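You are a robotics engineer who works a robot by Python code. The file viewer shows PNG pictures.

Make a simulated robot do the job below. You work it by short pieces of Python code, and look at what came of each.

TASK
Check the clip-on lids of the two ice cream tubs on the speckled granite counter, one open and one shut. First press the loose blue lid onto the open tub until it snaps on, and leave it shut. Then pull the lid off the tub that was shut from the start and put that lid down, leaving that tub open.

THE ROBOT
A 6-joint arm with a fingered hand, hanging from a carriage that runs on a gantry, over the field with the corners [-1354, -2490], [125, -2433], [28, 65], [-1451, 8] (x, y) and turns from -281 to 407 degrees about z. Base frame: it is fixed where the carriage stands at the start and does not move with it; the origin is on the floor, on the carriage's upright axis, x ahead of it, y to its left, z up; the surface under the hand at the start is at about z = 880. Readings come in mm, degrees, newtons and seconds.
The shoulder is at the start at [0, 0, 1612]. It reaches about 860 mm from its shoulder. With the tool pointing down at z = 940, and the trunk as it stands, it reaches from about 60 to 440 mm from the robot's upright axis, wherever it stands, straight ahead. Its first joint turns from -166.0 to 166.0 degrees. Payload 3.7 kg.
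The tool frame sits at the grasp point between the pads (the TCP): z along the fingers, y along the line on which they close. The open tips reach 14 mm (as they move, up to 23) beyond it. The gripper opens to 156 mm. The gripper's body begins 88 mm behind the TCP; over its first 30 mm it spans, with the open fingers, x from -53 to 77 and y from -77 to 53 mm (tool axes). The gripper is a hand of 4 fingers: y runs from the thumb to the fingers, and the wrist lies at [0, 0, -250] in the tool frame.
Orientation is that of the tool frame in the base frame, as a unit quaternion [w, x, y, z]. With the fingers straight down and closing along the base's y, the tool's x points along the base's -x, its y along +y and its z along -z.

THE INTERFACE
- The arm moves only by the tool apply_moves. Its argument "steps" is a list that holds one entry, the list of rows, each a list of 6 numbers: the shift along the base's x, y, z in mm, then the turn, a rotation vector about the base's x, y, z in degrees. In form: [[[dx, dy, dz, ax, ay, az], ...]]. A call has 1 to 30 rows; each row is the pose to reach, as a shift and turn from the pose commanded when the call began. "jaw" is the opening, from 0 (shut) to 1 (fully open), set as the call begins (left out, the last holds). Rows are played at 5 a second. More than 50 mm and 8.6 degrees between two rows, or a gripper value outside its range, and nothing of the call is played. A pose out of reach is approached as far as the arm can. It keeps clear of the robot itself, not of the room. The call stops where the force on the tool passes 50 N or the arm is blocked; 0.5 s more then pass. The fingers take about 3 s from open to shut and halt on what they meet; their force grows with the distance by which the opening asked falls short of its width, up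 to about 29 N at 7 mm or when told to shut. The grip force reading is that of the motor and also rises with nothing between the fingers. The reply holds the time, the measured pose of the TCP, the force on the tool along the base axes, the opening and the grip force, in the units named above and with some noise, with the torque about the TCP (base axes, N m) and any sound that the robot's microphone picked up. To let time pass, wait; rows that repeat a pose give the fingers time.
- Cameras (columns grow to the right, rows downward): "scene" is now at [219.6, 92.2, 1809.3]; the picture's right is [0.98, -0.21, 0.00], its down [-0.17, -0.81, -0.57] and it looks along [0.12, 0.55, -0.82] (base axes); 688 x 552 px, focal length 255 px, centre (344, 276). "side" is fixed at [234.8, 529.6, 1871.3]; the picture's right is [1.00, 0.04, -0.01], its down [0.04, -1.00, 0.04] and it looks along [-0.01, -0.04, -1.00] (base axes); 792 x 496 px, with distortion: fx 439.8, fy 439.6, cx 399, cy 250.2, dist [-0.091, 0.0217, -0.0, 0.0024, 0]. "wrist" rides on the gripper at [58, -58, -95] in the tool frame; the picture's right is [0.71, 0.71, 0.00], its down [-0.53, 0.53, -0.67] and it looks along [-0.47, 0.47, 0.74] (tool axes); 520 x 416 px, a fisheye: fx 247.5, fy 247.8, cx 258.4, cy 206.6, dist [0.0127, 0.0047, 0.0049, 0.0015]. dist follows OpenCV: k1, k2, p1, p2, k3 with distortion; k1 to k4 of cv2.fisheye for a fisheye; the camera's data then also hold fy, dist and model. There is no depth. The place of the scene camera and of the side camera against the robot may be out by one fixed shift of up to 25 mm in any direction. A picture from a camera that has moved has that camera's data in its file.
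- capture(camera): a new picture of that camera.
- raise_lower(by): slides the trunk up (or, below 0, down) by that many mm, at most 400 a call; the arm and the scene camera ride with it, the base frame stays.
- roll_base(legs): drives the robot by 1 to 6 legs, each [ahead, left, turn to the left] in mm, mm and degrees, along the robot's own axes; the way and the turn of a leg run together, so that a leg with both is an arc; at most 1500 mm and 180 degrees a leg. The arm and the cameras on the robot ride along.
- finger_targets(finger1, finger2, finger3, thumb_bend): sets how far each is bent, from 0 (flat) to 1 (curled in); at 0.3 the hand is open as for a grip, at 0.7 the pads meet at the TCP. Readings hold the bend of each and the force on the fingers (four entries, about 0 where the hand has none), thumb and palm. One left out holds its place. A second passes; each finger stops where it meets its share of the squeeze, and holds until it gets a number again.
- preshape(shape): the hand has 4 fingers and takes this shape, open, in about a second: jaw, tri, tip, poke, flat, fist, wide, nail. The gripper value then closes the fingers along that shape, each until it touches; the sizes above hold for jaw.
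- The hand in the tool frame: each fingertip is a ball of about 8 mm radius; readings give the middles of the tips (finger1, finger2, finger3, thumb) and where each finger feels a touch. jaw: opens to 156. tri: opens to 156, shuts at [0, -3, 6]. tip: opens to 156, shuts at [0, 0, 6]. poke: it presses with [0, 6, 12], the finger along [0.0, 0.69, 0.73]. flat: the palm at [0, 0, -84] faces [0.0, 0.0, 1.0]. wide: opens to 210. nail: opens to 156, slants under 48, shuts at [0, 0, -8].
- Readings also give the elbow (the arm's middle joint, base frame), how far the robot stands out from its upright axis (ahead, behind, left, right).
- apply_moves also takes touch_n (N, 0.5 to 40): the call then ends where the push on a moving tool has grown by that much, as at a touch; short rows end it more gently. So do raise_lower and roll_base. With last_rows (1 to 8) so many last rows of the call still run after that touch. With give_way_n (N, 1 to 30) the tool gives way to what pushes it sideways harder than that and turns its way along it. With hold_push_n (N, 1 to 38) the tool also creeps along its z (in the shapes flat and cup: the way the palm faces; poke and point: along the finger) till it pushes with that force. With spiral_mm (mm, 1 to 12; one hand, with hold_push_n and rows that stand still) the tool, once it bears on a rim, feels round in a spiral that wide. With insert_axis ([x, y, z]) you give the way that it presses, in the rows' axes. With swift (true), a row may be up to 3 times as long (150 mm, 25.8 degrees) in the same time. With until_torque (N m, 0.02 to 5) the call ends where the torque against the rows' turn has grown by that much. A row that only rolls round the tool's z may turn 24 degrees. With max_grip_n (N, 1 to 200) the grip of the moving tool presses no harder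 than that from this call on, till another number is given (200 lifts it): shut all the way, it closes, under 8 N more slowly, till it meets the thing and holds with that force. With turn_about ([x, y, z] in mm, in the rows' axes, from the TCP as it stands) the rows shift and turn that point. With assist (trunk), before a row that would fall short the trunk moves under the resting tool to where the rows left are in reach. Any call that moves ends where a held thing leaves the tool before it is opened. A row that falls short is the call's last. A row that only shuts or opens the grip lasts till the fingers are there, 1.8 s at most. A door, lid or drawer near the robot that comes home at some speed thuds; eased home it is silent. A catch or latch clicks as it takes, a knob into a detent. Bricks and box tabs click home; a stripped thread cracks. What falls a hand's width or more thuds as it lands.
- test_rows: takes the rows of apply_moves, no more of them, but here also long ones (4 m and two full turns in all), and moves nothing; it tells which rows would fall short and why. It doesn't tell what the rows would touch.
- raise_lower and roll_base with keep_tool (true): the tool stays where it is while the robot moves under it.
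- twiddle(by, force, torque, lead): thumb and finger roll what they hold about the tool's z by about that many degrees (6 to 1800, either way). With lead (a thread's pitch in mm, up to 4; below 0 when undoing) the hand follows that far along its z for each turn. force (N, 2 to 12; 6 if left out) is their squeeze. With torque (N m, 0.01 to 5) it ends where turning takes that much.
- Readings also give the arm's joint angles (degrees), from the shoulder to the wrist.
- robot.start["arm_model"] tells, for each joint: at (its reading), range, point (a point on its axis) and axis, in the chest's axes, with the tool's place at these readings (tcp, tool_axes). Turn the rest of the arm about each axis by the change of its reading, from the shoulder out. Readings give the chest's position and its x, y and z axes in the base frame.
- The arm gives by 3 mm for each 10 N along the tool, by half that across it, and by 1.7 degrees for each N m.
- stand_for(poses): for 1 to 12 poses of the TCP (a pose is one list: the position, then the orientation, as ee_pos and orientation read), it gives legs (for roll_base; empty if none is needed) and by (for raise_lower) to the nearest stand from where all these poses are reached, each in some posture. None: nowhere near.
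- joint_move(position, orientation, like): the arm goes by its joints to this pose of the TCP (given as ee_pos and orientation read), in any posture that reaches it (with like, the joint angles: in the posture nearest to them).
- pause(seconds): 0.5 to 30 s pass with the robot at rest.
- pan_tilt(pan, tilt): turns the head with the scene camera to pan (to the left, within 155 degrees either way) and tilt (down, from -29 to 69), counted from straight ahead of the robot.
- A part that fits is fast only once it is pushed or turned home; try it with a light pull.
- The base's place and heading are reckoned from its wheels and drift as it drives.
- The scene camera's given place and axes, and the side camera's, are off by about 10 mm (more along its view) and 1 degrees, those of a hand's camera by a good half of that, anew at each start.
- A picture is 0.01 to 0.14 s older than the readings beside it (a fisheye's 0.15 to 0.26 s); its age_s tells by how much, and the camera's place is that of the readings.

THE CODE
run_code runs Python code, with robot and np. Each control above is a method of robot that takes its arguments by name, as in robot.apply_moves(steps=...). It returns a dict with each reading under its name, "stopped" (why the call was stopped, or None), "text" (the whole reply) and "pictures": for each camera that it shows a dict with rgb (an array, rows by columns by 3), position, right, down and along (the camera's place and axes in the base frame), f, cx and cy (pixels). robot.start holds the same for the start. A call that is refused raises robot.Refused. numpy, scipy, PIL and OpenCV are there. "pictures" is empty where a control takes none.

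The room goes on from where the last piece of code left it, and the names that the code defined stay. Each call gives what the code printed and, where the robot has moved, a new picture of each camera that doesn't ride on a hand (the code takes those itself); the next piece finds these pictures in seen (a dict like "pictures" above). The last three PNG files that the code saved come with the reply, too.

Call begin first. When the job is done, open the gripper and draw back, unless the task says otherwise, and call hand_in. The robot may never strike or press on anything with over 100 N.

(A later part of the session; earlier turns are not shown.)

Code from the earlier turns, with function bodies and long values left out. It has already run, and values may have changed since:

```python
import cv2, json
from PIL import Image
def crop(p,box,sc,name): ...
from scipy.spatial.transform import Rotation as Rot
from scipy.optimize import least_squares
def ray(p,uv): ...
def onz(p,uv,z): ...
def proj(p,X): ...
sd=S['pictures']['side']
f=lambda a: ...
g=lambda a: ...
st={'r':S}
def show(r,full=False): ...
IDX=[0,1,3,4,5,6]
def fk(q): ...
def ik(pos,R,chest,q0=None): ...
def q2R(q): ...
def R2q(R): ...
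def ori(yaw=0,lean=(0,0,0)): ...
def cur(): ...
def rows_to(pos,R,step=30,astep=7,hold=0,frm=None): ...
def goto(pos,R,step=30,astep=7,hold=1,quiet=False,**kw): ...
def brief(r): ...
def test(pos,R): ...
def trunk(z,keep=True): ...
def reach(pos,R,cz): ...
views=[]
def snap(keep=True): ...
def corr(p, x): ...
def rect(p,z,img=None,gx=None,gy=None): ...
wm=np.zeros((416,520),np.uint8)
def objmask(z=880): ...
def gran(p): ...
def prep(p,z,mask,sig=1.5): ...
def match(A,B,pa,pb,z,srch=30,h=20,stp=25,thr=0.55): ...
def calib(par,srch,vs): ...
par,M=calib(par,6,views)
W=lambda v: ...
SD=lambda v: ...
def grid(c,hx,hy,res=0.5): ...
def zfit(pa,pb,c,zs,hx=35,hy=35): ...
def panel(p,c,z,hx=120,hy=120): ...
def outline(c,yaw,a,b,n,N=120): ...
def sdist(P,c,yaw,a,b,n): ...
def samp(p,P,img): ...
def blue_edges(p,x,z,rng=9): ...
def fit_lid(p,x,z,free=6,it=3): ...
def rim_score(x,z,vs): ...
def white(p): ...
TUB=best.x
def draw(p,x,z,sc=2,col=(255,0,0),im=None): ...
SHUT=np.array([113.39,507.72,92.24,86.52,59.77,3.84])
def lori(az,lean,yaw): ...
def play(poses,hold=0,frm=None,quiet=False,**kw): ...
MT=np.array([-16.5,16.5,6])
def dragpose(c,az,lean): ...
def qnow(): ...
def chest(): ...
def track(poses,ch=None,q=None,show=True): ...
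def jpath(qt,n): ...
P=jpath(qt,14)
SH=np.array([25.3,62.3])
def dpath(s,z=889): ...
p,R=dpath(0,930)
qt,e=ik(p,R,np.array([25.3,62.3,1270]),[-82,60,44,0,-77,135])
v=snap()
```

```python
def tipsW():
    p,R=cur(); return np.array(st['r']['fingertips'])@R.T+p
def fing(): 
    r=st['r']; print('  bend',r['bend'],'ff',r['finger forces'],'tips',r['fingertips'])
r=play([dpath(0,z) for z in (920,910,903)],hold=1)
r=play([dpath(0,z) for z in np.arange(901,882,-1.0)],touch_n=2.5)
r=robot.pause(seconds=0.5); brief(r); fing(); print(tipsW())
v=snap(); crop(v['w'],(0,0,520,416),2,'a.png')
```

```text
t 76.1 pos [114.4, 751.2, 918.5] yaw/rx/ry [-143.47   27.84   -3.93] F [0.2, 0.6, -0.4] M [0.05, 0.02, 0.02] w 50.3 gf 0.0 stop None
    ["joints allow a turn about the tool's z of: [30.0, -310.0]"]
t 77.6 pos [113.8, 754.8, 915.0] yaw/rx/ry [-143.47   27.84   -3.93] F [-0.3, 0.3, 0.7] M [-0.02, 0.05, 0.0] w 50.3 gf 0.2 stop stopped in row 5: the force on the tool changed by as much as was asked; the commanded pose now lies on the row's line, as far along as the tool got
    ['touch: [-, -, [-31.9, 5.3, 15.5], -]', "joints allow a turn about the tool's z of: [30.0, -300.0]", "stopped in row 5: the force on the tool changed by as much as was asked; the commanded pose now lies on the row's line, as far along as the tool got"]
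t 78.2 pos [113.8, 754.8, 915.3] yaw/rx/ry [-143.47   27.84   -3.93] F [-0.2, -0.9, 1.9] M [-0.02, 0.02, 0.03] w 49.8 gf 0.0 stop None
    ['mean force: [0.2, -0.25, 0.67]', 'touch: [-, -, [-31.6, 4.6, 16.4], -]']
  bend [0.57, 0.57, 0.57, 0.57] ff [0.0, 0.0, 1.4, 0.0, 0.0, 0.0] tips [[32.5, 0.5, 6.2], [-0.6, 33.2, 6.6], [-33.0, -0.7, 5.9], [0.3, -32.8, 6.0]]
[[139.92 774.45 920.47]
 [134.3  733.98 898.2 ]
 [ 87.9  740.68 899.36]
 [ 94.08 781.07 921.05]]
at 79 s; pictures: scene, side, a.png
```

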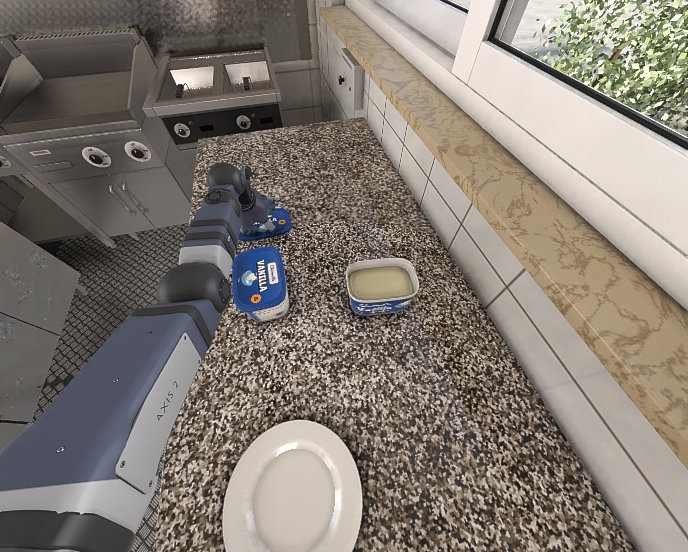

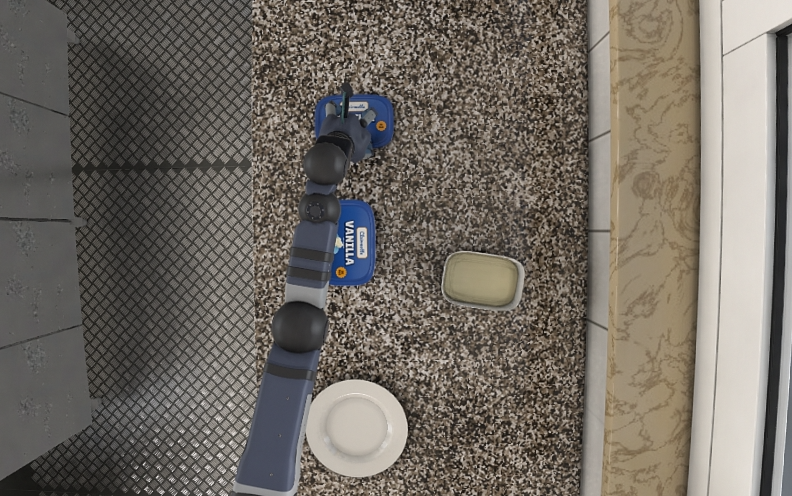

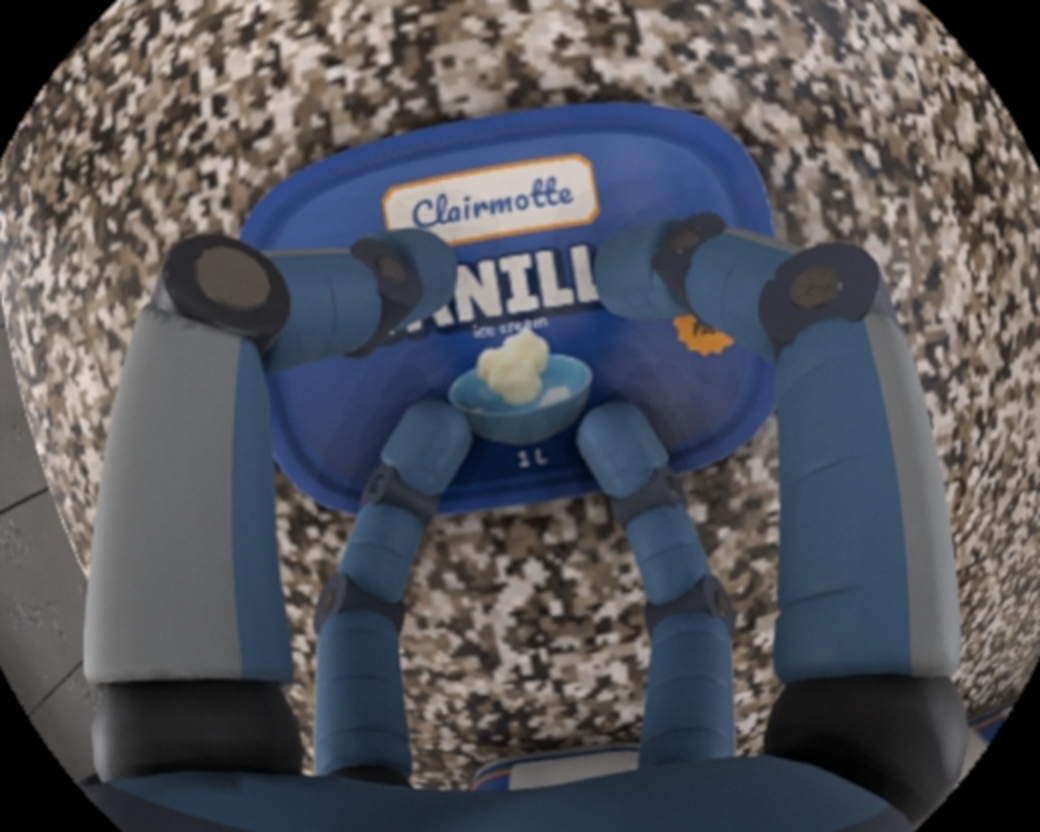

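```python
ZC=898
r=play([dpath(0,ZC)]*5,frm=dpath(0,ZC),hold_push_n=4); fing()
r=play([dpath(s,ZC) for s in np.linspace(0,0.2,11)[1:]],hold=1,frm=dpath(0,ZC),hold_push_n=4); fing(); print(tipsW(),qnow())
v=snap(); crop(v['w'],(0,0,520,416),2,'a.png')
```

```text
t 79.9 pos [114.7, 756.5, 914.6] yaw/rx/ry [-143.43   27.98   -3.88] F [0.4, -2.0, 3.6] M [-0.08, 0.04, 0.03] w 50.1 gf 0.1 stop None
    ['mean force: [-0.28, -0.98, 2.5]', 'touch: [-, [-4.3, 32.4, 14.9], [-31.9, 4.7, 16.1], -]', "joints allow a turn about the tool's z of: [30.0, -300.0]"]
  bend [0.57, 0.57, 0.57, 0.57] ff [0.0, 1.4, 2.7, 0.0, 0.0, 0.0] tips [[32.5, 0.5, 6.2], [-0.6, 33.2, 6.6], [-33.0, -0.7, 5.9], [0.3, -32.8, 6.0]]
t 82.6 pos [155.8, 740.1, 914.6] yaw/rx/ry [-147.28   25.31   -5.06] F [-1.3, -0.3, 5.3] M [-0.06, 0.07, -0.01] w 49.9 gf 0.0 stop None
    ['touch: [-, [-5.2, 31.4, 15.0], [-30.9, 5.4, 15.0], -]', "joints allow a turn about the tool's z of: [30.0, -310.0]"]
  bend [0.57, 0.57, 0.58, 0.57] ff [0.0, 2.6, 3.5, 0.0, 0.1, 0.0] tips [[32.5, 0.5, 6.2], [-0.6, 33.2, 6.6], [-31.8, 1.1, 5.9], [0.3, -32.8, 6.0]]
[[183.15 758.25 918.75]
 [174.77 717.38 898.16]
 [130.9  726.25 899.27]
 [137.82 767.76 919.48]] [-78.9  61.   36.   -1.  -71.2 135.9]
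at 83 s; pictures: scene, side, a.png
```

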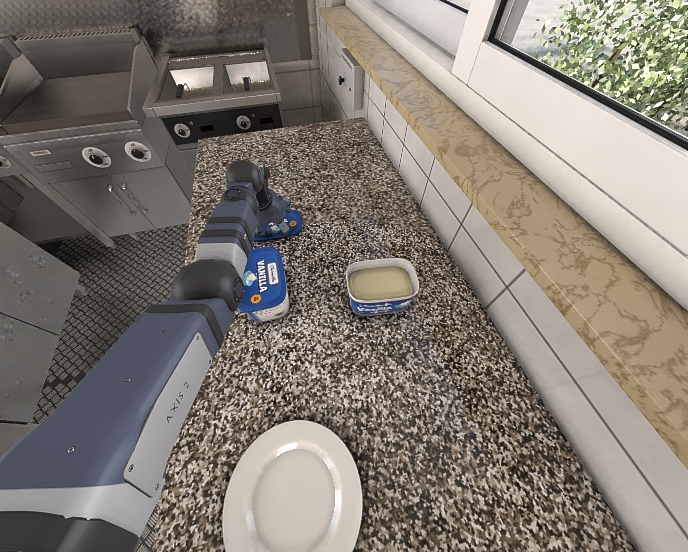

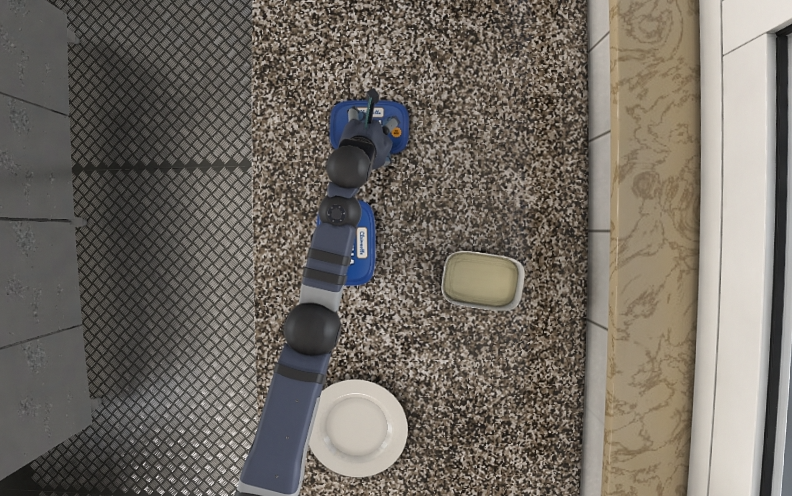

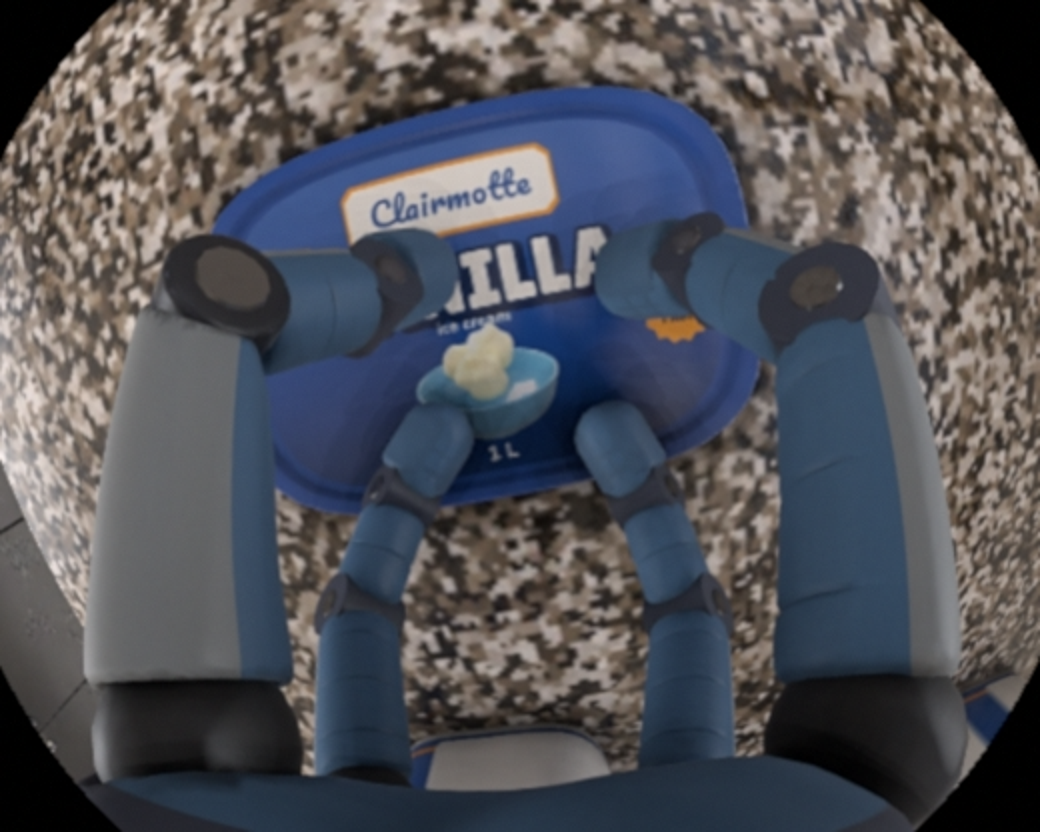

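```python
r=play([dpath(s,ZC) for s in np.linspace(0.2,0.6,21)[1:]],hold=1,frm=dpath(0.2,ZC),hold_push_n=4); fing(); print(tipsW(),qnow())
v=snap(); crop(v['w'],(0,0,520,416),2,'a.png')
print(fit_lid(SD(v),[215,710,-3,87,60.1,3.86],881,free=3,it=5))
Image.fromarray(panel(SD(v),(260,600),881,240,240)).save('b.png')
```

```text
t 87.6 pos [221.0, 684.5, 910.9] yaw/rx/ry [-154.2    20.05   -6.48] F [0.3, 0.3, 5.6] M [-0.06, 0.13, -0.02] w 49.8 gf 0.1 stop None
    ['touch: [-, -, [-30.3, 3.2, 13.6], -]', "joints allow a turn about the tool's z of: [40.0, -320.0]"]
  bend [0.57, 0.57, 0.58, 0.57] ff [0.0, 0.1, 5.4, 0.0, 0.0, 0.1] tips [[32.5, 0.5, 6.2], [0.3, 32.7, 6.4], [-31.9, -0.8, 5.6], [0.3, -32.8, 6.0]]
[[250.42 699.49 913.1 ]
 [237.22 659.16 896.58]
 [193.22 674.06 897.91]
 [206.57 714.42 913.83]] [-72.   54.4  51.3  -4.1 -84.6 139.2]
(array([189.92, 724.67,  -5.24,  87.  ,  60.1 ,   3.86]), 78, 0.2)
at 88 s; pictures: scene, side, a.png, b.png
```

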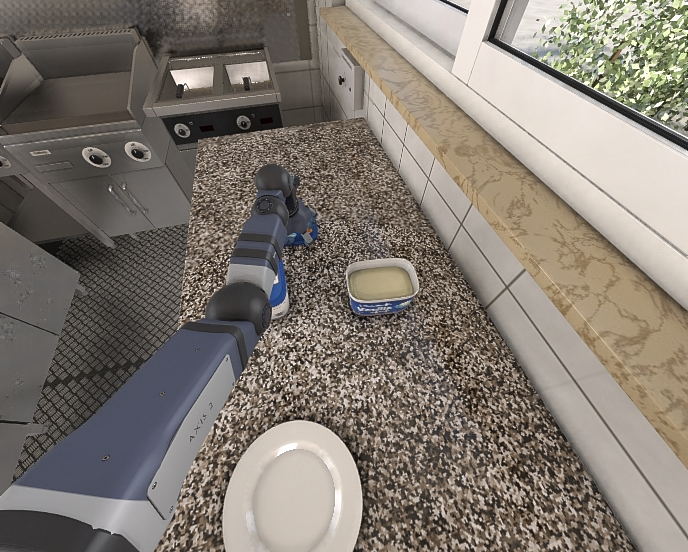

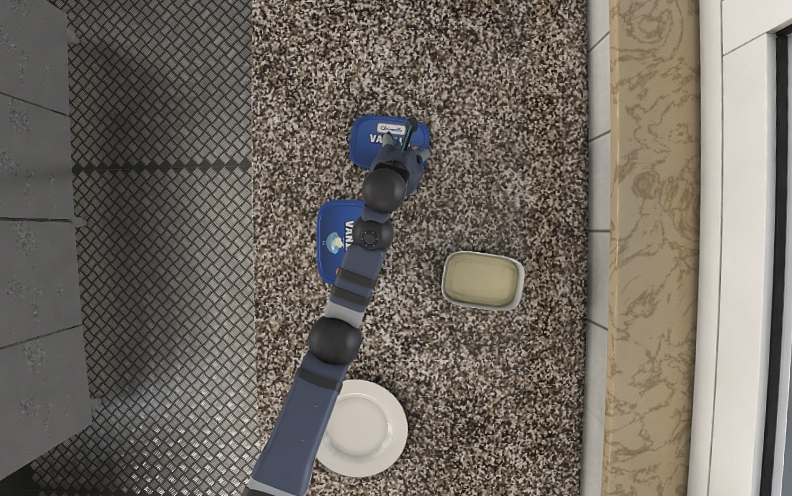

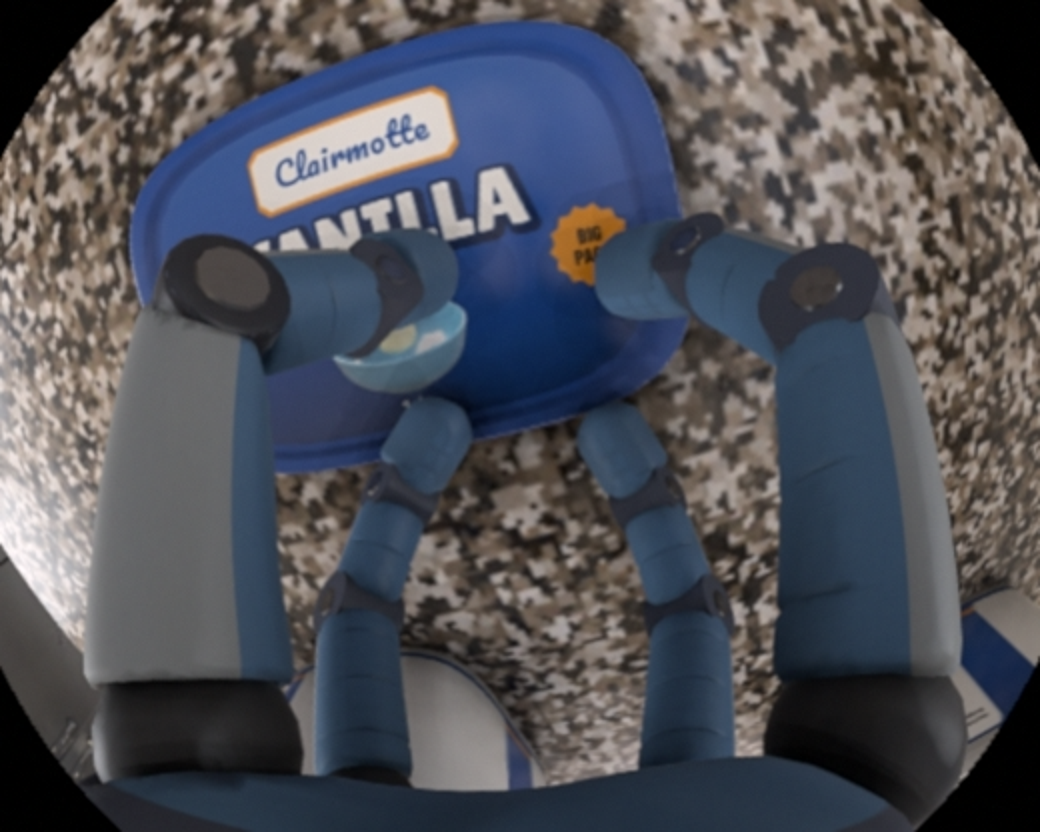

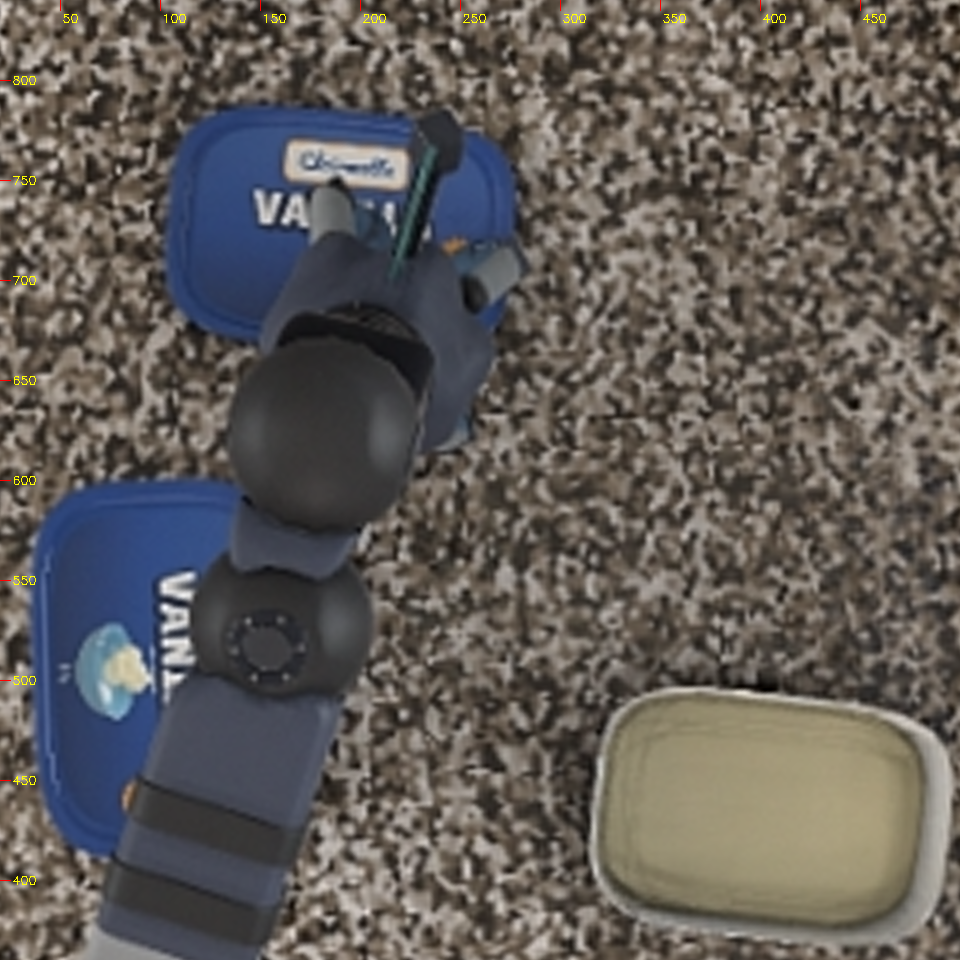

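```python
def dp(c,lean,z=ZC):
    az=np.degrees(np.arctan2(c[1]-SH[1],c[0]-SH[0])); return dragpose([c[0],c[1],z],az,lean)
def seg(c0,l0,c1,l1,n,z0=ZC,z1=None):
    z1=z0 if z1 is None else z1
    return [dp(np.array(c0)+(np.array(c1)-c0)*s,l0+(l1-l0)*s,z0+(z1-z0)*s) for s in np.linspace(0,1,n+1)[1:]]
r=robot.apply_moves(steps=[[[0,0,5,0,0,0],[0,0,12,0,0,0],[0,0,15,0,0,0],[0,0,15,0,0,0]]]); brief(r)
c0=np.array([215,667.]); c1=np.array([176,730.])
track(seg(c0,21,c1,29,3,912))
play(seg(c0,21,c1,29,6,912),hold=2); print(qnow(),tipsW())
play([dp(c1,29,z) for z in np.arange(908,893,-1.0)],touch_n=2.5); print(tipsW())
c2=np.array([236,660.])
r=play([dp(c1,29)]*3+seg(c1,29,c2,21,18),hold=1,frm=dp(c1,29),hold_push_n=4); fing(); print(tipsW(),qnow())
v=snap(); crop(v['w'],(0,0,520,416),2,'a.png')
LID=fit_lid(SD(v),[235,672,-10,87,60.1,3.86],881,free=3,it=6); print(LID); LID=LID[0]
Image.fromarray(panel(SD(v),(260,600),881,240,240)).save('b.png')
```

```text
t 89.1 pos [223.0, 681.4, 922.7] yaw/rx/ry [-154.22   19.86   -6.64] F [0.9, 0.2, 0.8] M [-0.01, 0.0, 0.03] w 49.9 gf 0.1 stop None
    ["joints allow a turn about the tool's z of: [50.0, -320.0]"]
[[-74.4  57.3  47.6   0.4 -81.2 134.7   0. ]
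 [-75.9  58.9  43.1   0.2 -75.8 134.9   0. ]
 [-77.4  61.2  37.2   0.2 -69.5 135.    0. ]]
t 90.8 pos [179.4, 748.2, 929.5] yaw/rx/ry [-149.34   28.28   -6.8 ] F [0.0, 0.5, 0.0] M [0.0, 0.02, -0.02] w 49.9 gf 0.1 stop None
    ['mean force: [0.41, 0.59, -0.31]', "joints allow a turn about the tool's z of: [30.0, -300.0]"]
[-77.3  61.   38.   -0.5 -70.1 135.4] [[207.15 765.36 935.01]
 [198.45 726.59 912.75]
 [152.77 736.47 913.56]
 [162.08 776.02 935.65]]
t 94.0 pos [180.2, 745.2, 914.2] yaw/rx/ry [-149.34   28.28   -6.8 ] F [-0.5, 0.3, 0.2] M [-0.01, 0.0, -0.01] w 50.1 gf 0.0 stop stopped in row 13: the force on the tool changed by as much as was asked; the commanded pose now lies on the row's line, as far along as the tool got
    ["joints allow a turn about the tool's z of: [30.0, -300.0]", "stopped in row 13: the force on the tool changed by as much as was asked; the commanded pose now lies on the row's line, as far along as the tool got"]
[[207.95 762.36 919.71]
 [199.25 723.59 897.45]
 [154.45 734.16 898.74]
 [162.88 773.02 920.35]]
t 98.7 pos [242.2, 680.7, 912.6] yaw/rx/ry [-155.67   19.86   -7.35] F [-0.4, 0.1, 7.0] M [-0.08, 0.04, -0.03] w 49.8 gf 0.0 stop None
    ['touch: [-, [-4.9, 32.9, 16.1], [-33.3, 5.0, 15.4], -]', "joints allow a turn about the tool's z of: [40.0, -310.0]"]
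  bend [0.57, 0.57, 0.57, 0.57] ff [0.0, 4.3, 2.4, 0.1, 0.0, 0.1] tips [[32.5, 0.5, 6.2], [-0.5, 32.9, 6.8], [-34.0, 1.3, 5.4], [0.3, -32.8, 6.0]]
[[271.96 694.97 914.99]
 [257.32 654.62 897.76]
 [213.31 668.25 898.55]
 [228.49 710.96 915.42]] [-71.   55.6  49.2   1.2 -83.7 134. ]
(array([233.86, 668.18,  -4.97,  87.  ,  60.1 ,   3.86]), 75, 0.25)
at 99 s; pictures: scene, side, a.png, b.png
```

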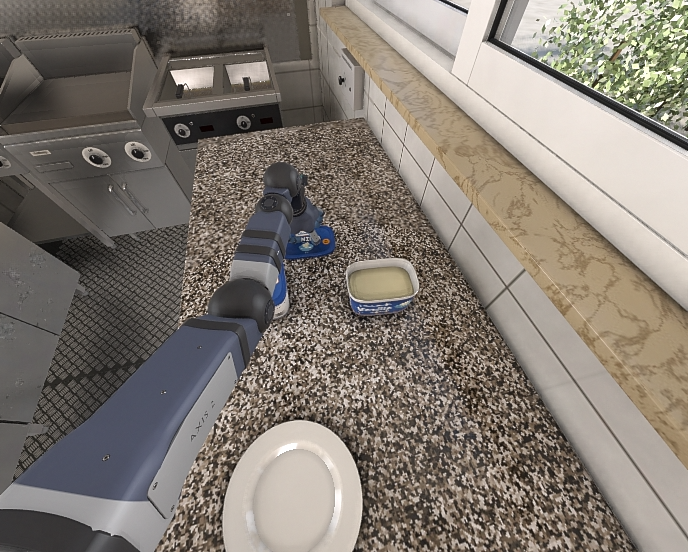

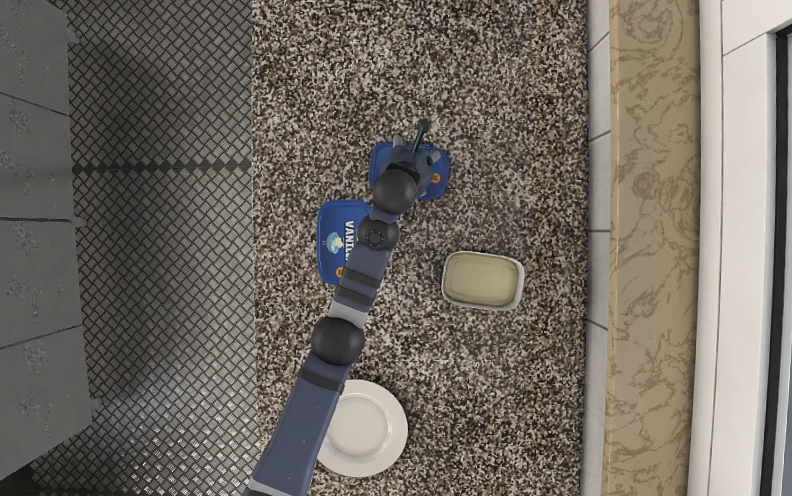

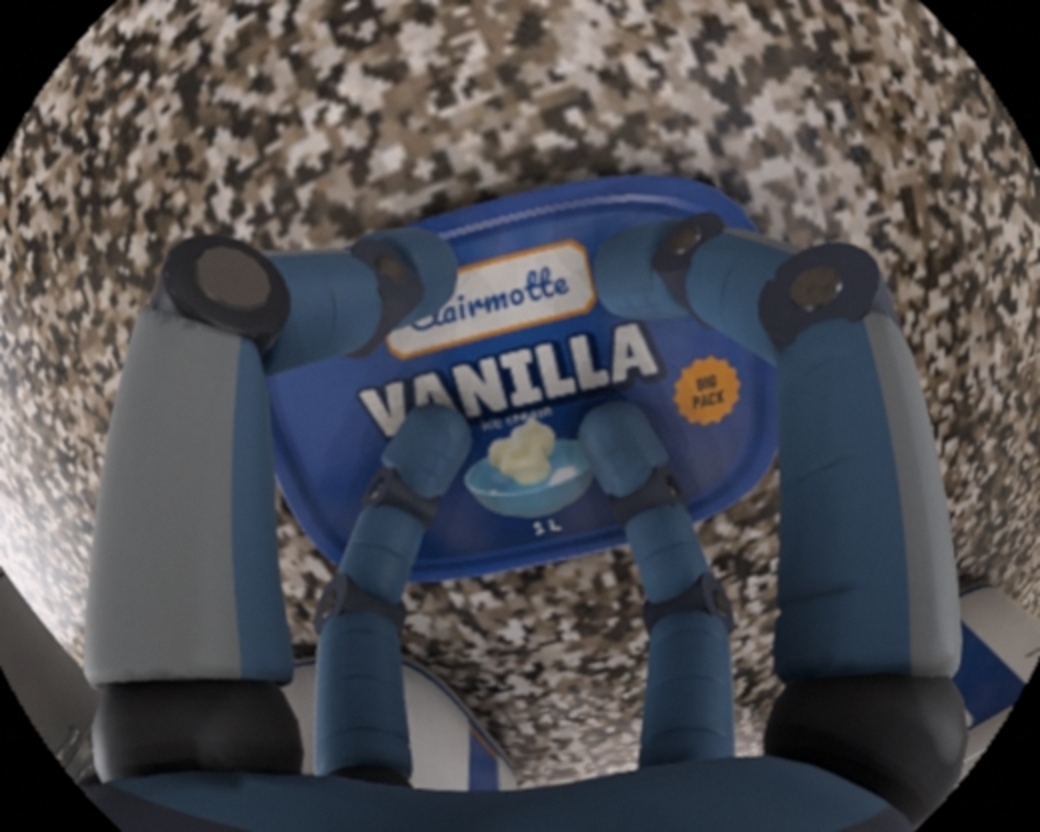

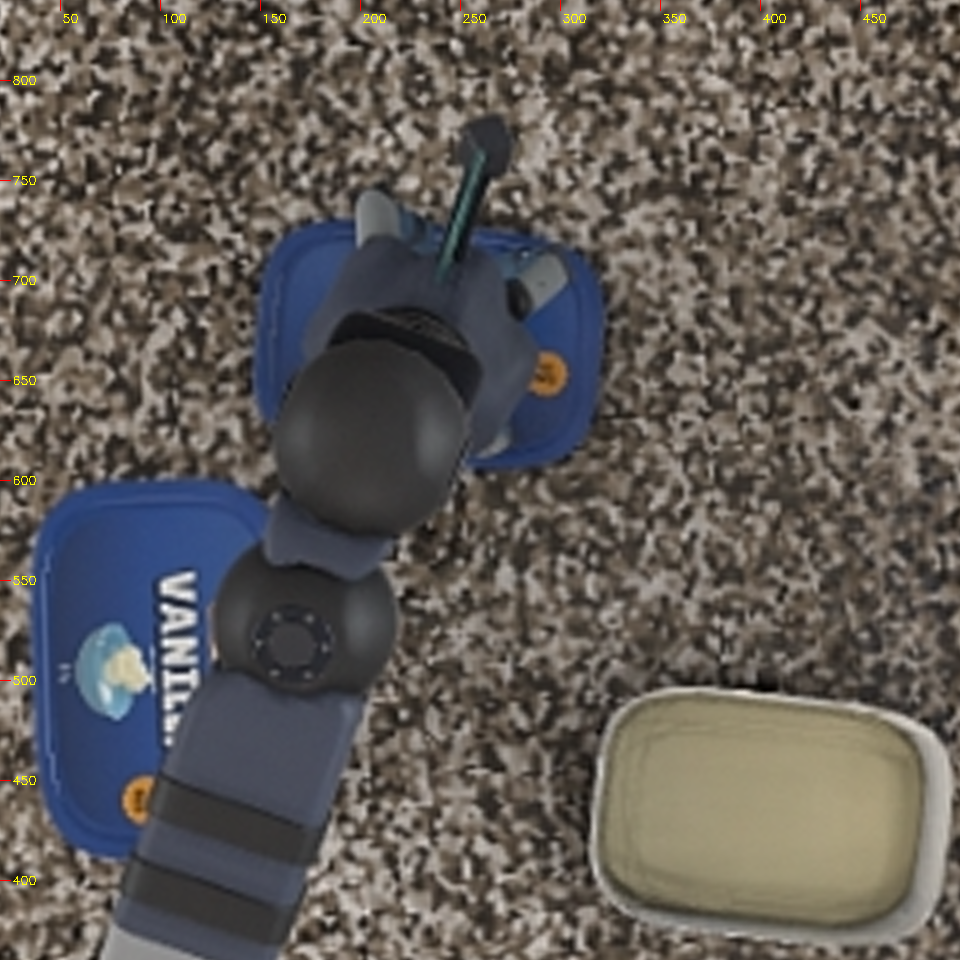

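```python
c3=np.array([283,572.])
r=play(seg(c2,21,c3,12,20),hold=1,frm=dp(c2,21),hold_push_n=4); fing(); print(tipsW(),qnow())
v=snap(); crop(v['w'],(0,0,520,416),2,'a.png')
LID=fit_lid(SD(v),[272,597,-8,87,60.1,3.86],881,free=3,it=6); print(LID); LID=LID[0]
Image.fromarray(panel(SD(v),(260,600),881,240,240)).save('b.png')
```

```text
t 103.9 pos [292.3, 592.2, 909.3] yaw/rx/ry [-161.87   10.86   -5.38] F [0.5, 0.9, 5.6] M [-0.08, 0.07, -0.01] w 49.8 gf 0.1 stop None
    ['touch: [-, [-3.2, 32.5, 14.8], [-32.2, 6.4, 15.3], -]', "joints allow a turn about the tool's z of: [90.0, -240.0]"]
  bend [0.57, 0.57, 0.57, 0.57] ff [0.0, 2.7, 2.5, 0.1, 0.1, 0.0] tips [[32.5, 0.5, 6.2], [0.1, 33.9, 5.2], [-32.8, 1.1, 5.5], [0.3, -32.8, 6.0]]
[[323.61 602.83 907.96]
 [303.94 561.57 899.17]
 [262.31 582.19 898.92]
 [282.42 624.04 908.37]] [ -63.4   50.1   62.4    0.7 -100.5  134.1]
(array([271.26, 598.7 ,  -9.05,  87.  ,  60.1 ,   3.86]), 66, 0.23)
at 104 s; pictures: scene, side, a.png, b.png
```

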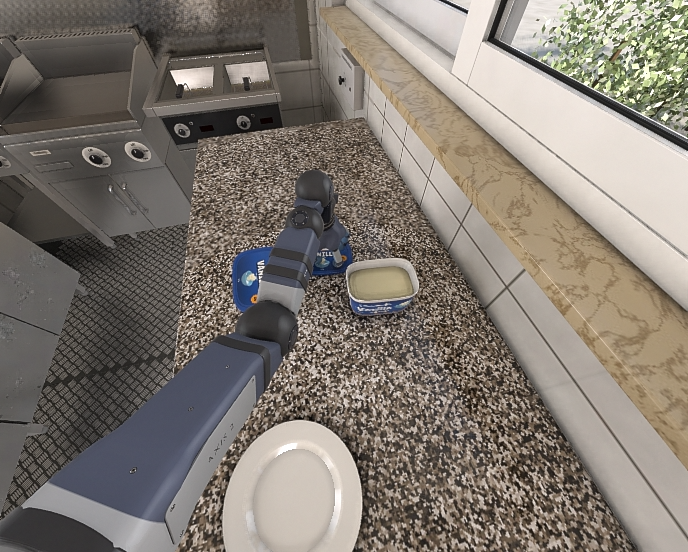

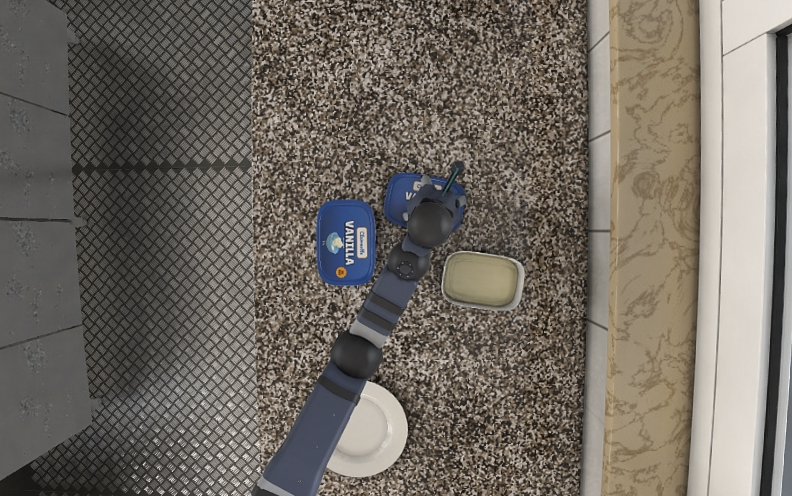

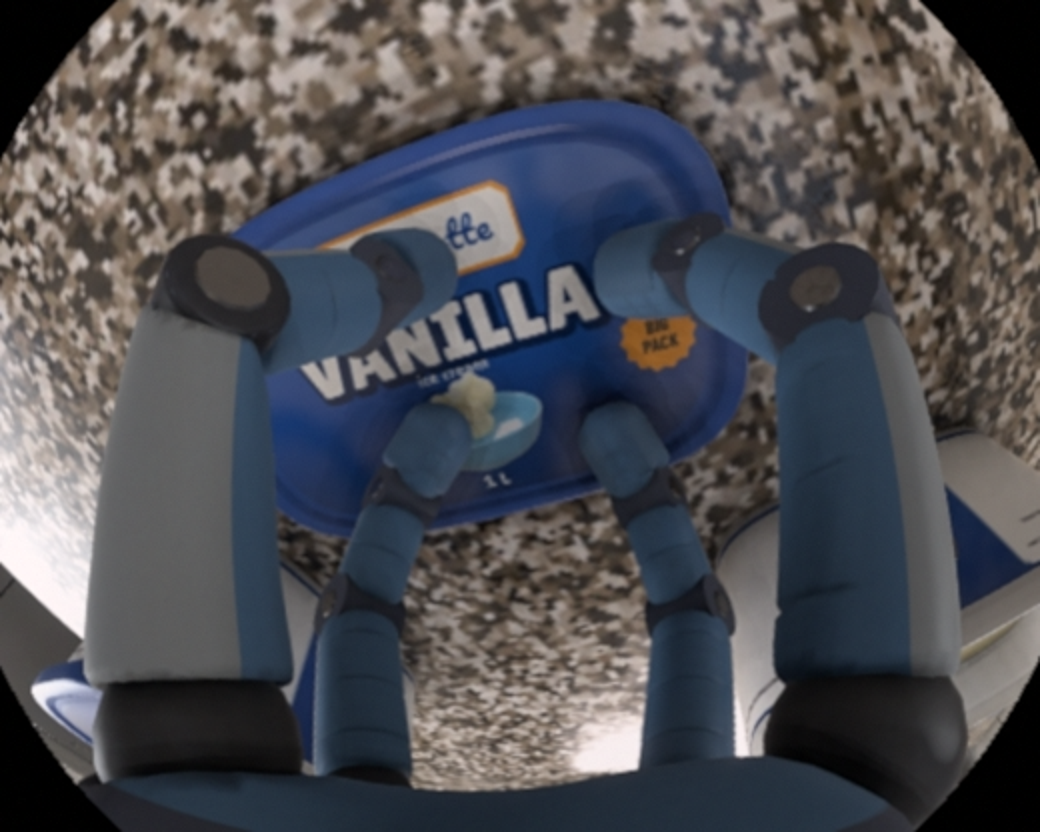

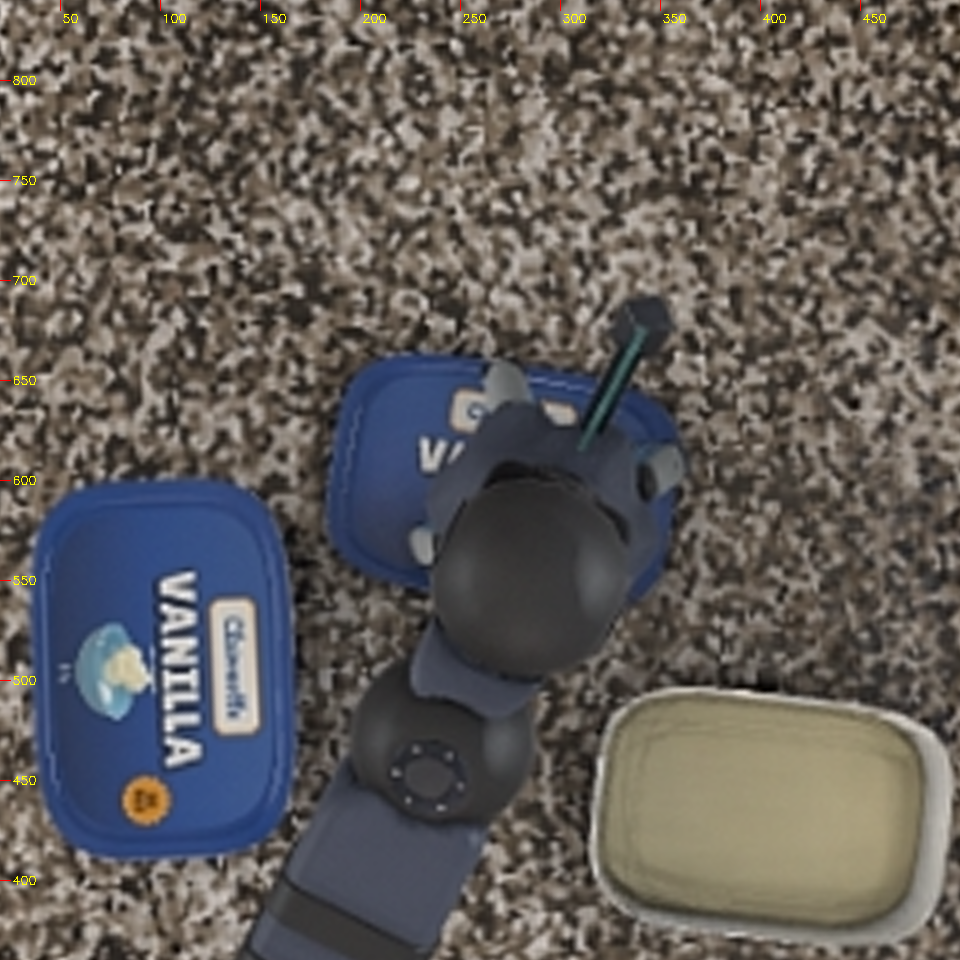

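```python
r=robot.apply_moves(steps=[[[0,0,5,0,0,0],[0,0,12,0,0,0],[0,0,25,0,0,0],[0,0,25,0,0,0]]]); brief(r)
trunk(1376,keep=False)
p0,Rc=cur()
tp=[(np.array([271,597,1030.]),ori(-162))]
track(tp)
goto(*tp[0],step=10,astep=3); print(qnow())
play([([271,597,1030],ori(-162+ 153*i/20)) for i in range(1,21)],hold=2); print(qnow())
wm0=wm.copy(); wm=np.zeros_like(wm); cv2.circle(wm,(258,207),255,255,-1); wm[370:]=0
wm_all=wm; 
def calib(par,srch,vs):
    z=par[12]; ps=corr(sd,par[6:12]); B=prep(ps,z,gran(sd),1.0); M=[]
    for v in vs:
        pw=corr(v['w'],par[:6]); mk=wm0 if np.abs(v['tips']).max()>80 else wm_all
        M.append(match(prep(pw,z,gran(v['w'])&mk),B,pw,ps,z,srch=srch,h=16,stp=18,thr=0.6))
    print([len(m) for m in M])
    def res(x):
        ps=corr(sd,x[6:12]); o=[]
        for v,m in zip(vs,M):
            if len(m): o.append((onz(corr(v['w'],x[:6]),m[:,:2],x[12])-onz(ps,m[:,2:],x[12]))[:,:2].ravel()*min(1,(40/len(m))**.5))
        return np.r_[np.concatenate(o),x[:3]/10,x[3:6]/0.6,x[6:9]/30,x[9:12]/1.0,(x[12]-880)/10]
    s=least_squares(res,par,loss='soft_l1',f_scale=1.0)
    print(np.round(s.x,2).tolist(),'med',np.median(abs(s.fun))); return s.x,M
wm=wm0
par1=par.copy()
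par,M=calib(par,12,views); par,M=calib(par,6,views)
ps=corr(sd,par[6:12])
for v,m in zip(views,M):
    if len(m):
        d=(onz(corr(v['w'],par[:6]),m[:,:2],par[12])-onz(ps,m[:,2:],par[12]))[:,:2]; print(v['pos'],len(m),np.median(d,0),d.std(0))
```

```text
t 105.5 pos [293.2, 592.4, 932.5] yaw/rx/ry [-161.99   10.86   -5.39] F [-0.4, 0.6, -0.7] M [-0.02, 0.0, -0.01] w 49.8 gf 0.1 stop None
    ["joints allow a turn about the tool's z of: [40.0, -310.0]"]
t 107.3 pos [293.3, 591.0, 1032.2] yaw/rx/ry [-161.99   10.86   -5.39] F [-0.1, 0.1, 0.2] M [0.01, 0.01, -0.01] w 49.8 gf 0.0 stop None
chest [24.9, 61.9, 1377.1] [-63.3, 51.7, 0.0, 63.8, 0.5, -103.6, 134.2]
[[ -65.3   64.6   36.7    0.  -101.2  137.3    0. ]]
t 108.9 pos [271.4, 598.4, 1031.2] yaw/rx/ry [-162.05   -0.15   -0.49] F [-0.3, -0.3, 0.9] M [0.02, 0.02, -0.01] w 49.8 gf 0.1 stop None
    ["joints allow a turn about the tool's z of: [30.0, -310.0]"]
[ -65.4   65.4   35.3   -2.7 -100.5  140. ]
t 113.4 pos [271.4, 596.6, 1029.0] yaw/rx/ry [-8.83 -0.01 -0.11] F [-0.3, 0.4, 0.6] M [0.01, -0.01, 0.0] w 49.8 gf 0.0 stop None
    ['mean force: [0.19, -0.16, -0.06]', "joints allow a turn about the tool's z of: [180.0, -160.0]"]
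[ -65.4   64.5   36.6   -0.7 -101.1  -15.1]
[252, 63, 165, 150, 155, 136, 161, 135, 84, 186, 190, 13, 3, 1, 0, 0, 10]
[-1.01, 2.7, 10.72, -0.16, -0.24, -0.12, 5.99, -8.45, 24.48, -0.14, -0.74, 0.32, 876.05] med 0.2794678396196705
[245, 60, 165, 137, 153, 129, 155, 131, 77, 202, 200, 13, 4, 0, 0, 0, 12]
[-0.96, 2.56, 10.94, -0.14, -0.25, -0.11, 5.41, -8.63, 24.69, -0.15, -0.7, 0.33, 875.68] med 0.28556257652722
[ 366.3  291.9 1139.3] 245 [-0.44  0.24] [0.28 0.24]
[ 330.5  329.  1055.9] 60 [-0.09  0.51] [0.32 0.22]
[ 394.2  449.3 1064.7] 165 [ 0.35 -1.04] [0.17 0.32]
[ 395.1  450.4 1060.1] 137 [ 1.29 -0.04] [0.33 0.28]
[ 396.3  453.9 1057.4] 153 [-0.31  0.87] [0.31 0.51]
[ 348.9  472.2 1057.3] 129 [0.11 0.48] [0.18 0.16]
[ 346.5  472.8 1059.3] 155 [0.59 0.86] [0.21 0.32]
[ 329.8  474.7 1061.4] 131 [-0.33 -1.7 ] [0.47 0.26]
[ 234.1  505.9 1058.9] 77 [-0.64 -1.18] [0.31 0.53]
[ 105.9  601.6 1058.5] 202 [-0.61  0.34] [0.42 0.62]
[ 113.8  753.  1054.1] 200 [-0.73  0.25] [0.87 0.84]
[114.5 753.2 951.2] 13 [3.09 0.54] [0.97 0.28]
[113.8 754.7 915.4] 4 [ 2.34 -1.24] [0.86 0.22]
[292.5 591.9 909.1] 12 [-0.48 -0.51] [0.11 0.26]
at 113 s; pictures: scene, side
```

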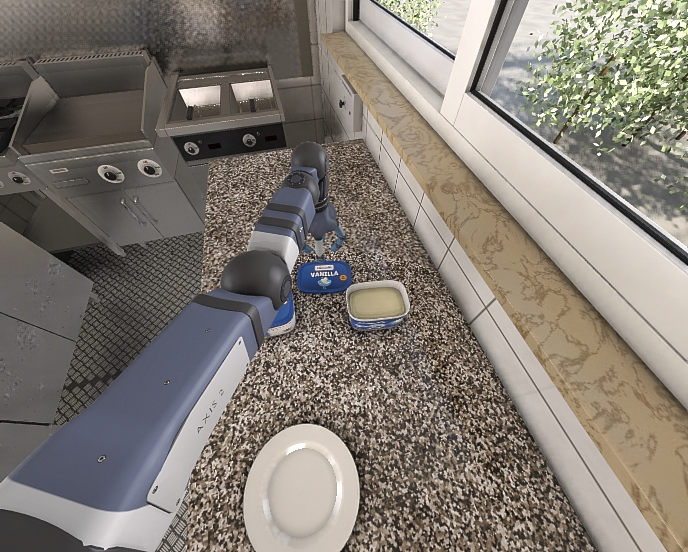

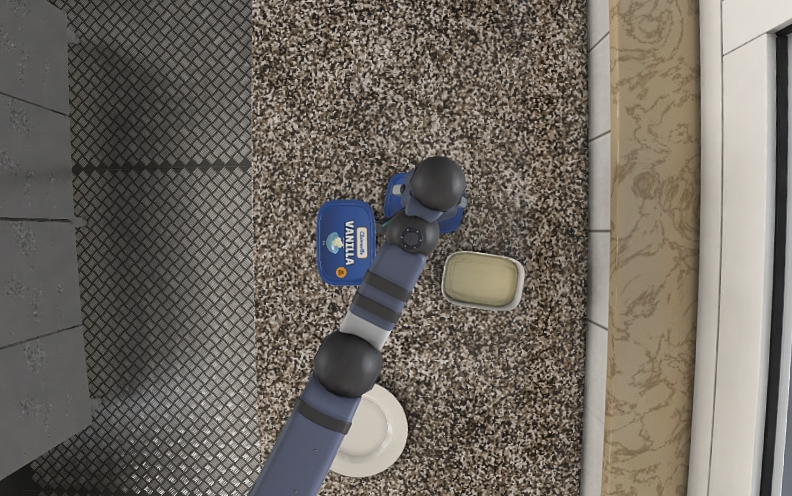

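```python
r=robot.preshape(shape='wide'); r=robot.pause(seconds=1.0); brief(r); fing()
v=snap()
LZ=883.5
SHUT=fit_lid(ps,SHUT,968.5)[0]; print('shut',SHUT)
print('side',fit_lid(SD(v),LID,LZ,free=3,it=4))
o=fit_lid(W(v),LID,LZ,free=6,it=4); print('wrist',o)
o=fit_lid(W(v),LID,LZ,free=3,it=4); print('wrist',o); LID=o[0]
T=tipsW(); print(T, sdist(T,SHUT[:2],*SHUT[2:6]), sdist(T,TUB[:2],*TUB[2:6]))
Image.fromarray(draw(W(v),LID,LZ)).save('a.png')
for z in (930,895): print(reach([LID[0],LID[1],z],ori(-9),1270))
```

```text
t 115.5 pos [271.4, 596.7, 1029.1] yaw/rx/ry [-9.18  0.1  -0.24] F [-0.2, -0.1, -0.7] M [-0.03, 0.0, -0.02] w 209.5 gf 0.2 stop None
    ['mean force: [0.18, 0.05, -0.09]']
  bend [0.04, 0.05, 0.05, 0.0] ff [0.0, 0.1, 0.0, 0.1, 0.0, 0.0] tips [[113.2, -0.3, -11.3], [0.3, 113.9, -12.2], [-114.2, 0.3, -12.7], [-0.2, -113.3, -13.6]]
shut [113.19 508.75  92.11  86.51  59.74   3.83]
side (array([271.07, 599.15,  -8.44,  87.  ,  60.1 ,   3.86]), 50, 0.37)
wrist (array([271.12, 599.26,  -9.08,  86.7 ,  59.57,   3.86]), 115, 0.15)
wrist (array([271.09, 599.22,  -8.96,  87.  ,  60.1 ,   3.86]), 115, 0.43)
[[ 159.55  614.44 1039.97]
 [ 289.21  709.17 1041.56]
 [ 384.13  578.76 1042.24]
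 [ 253.48  484.8  1042.44]] [ 24.83 159.39 213.77  79.63] [199.88 203.    80.41  60.35]
(array([ -65.35,   65.2 ,   36.8 ,    0.01, -102.  ,  -15.66]), np.float64(0.0))
(array([-65.35,  64.92,  29.91,   0.02, -94.83, -15.67]), np.float64(0.0))
at 116 s; pictures: scene, side, a.png
```

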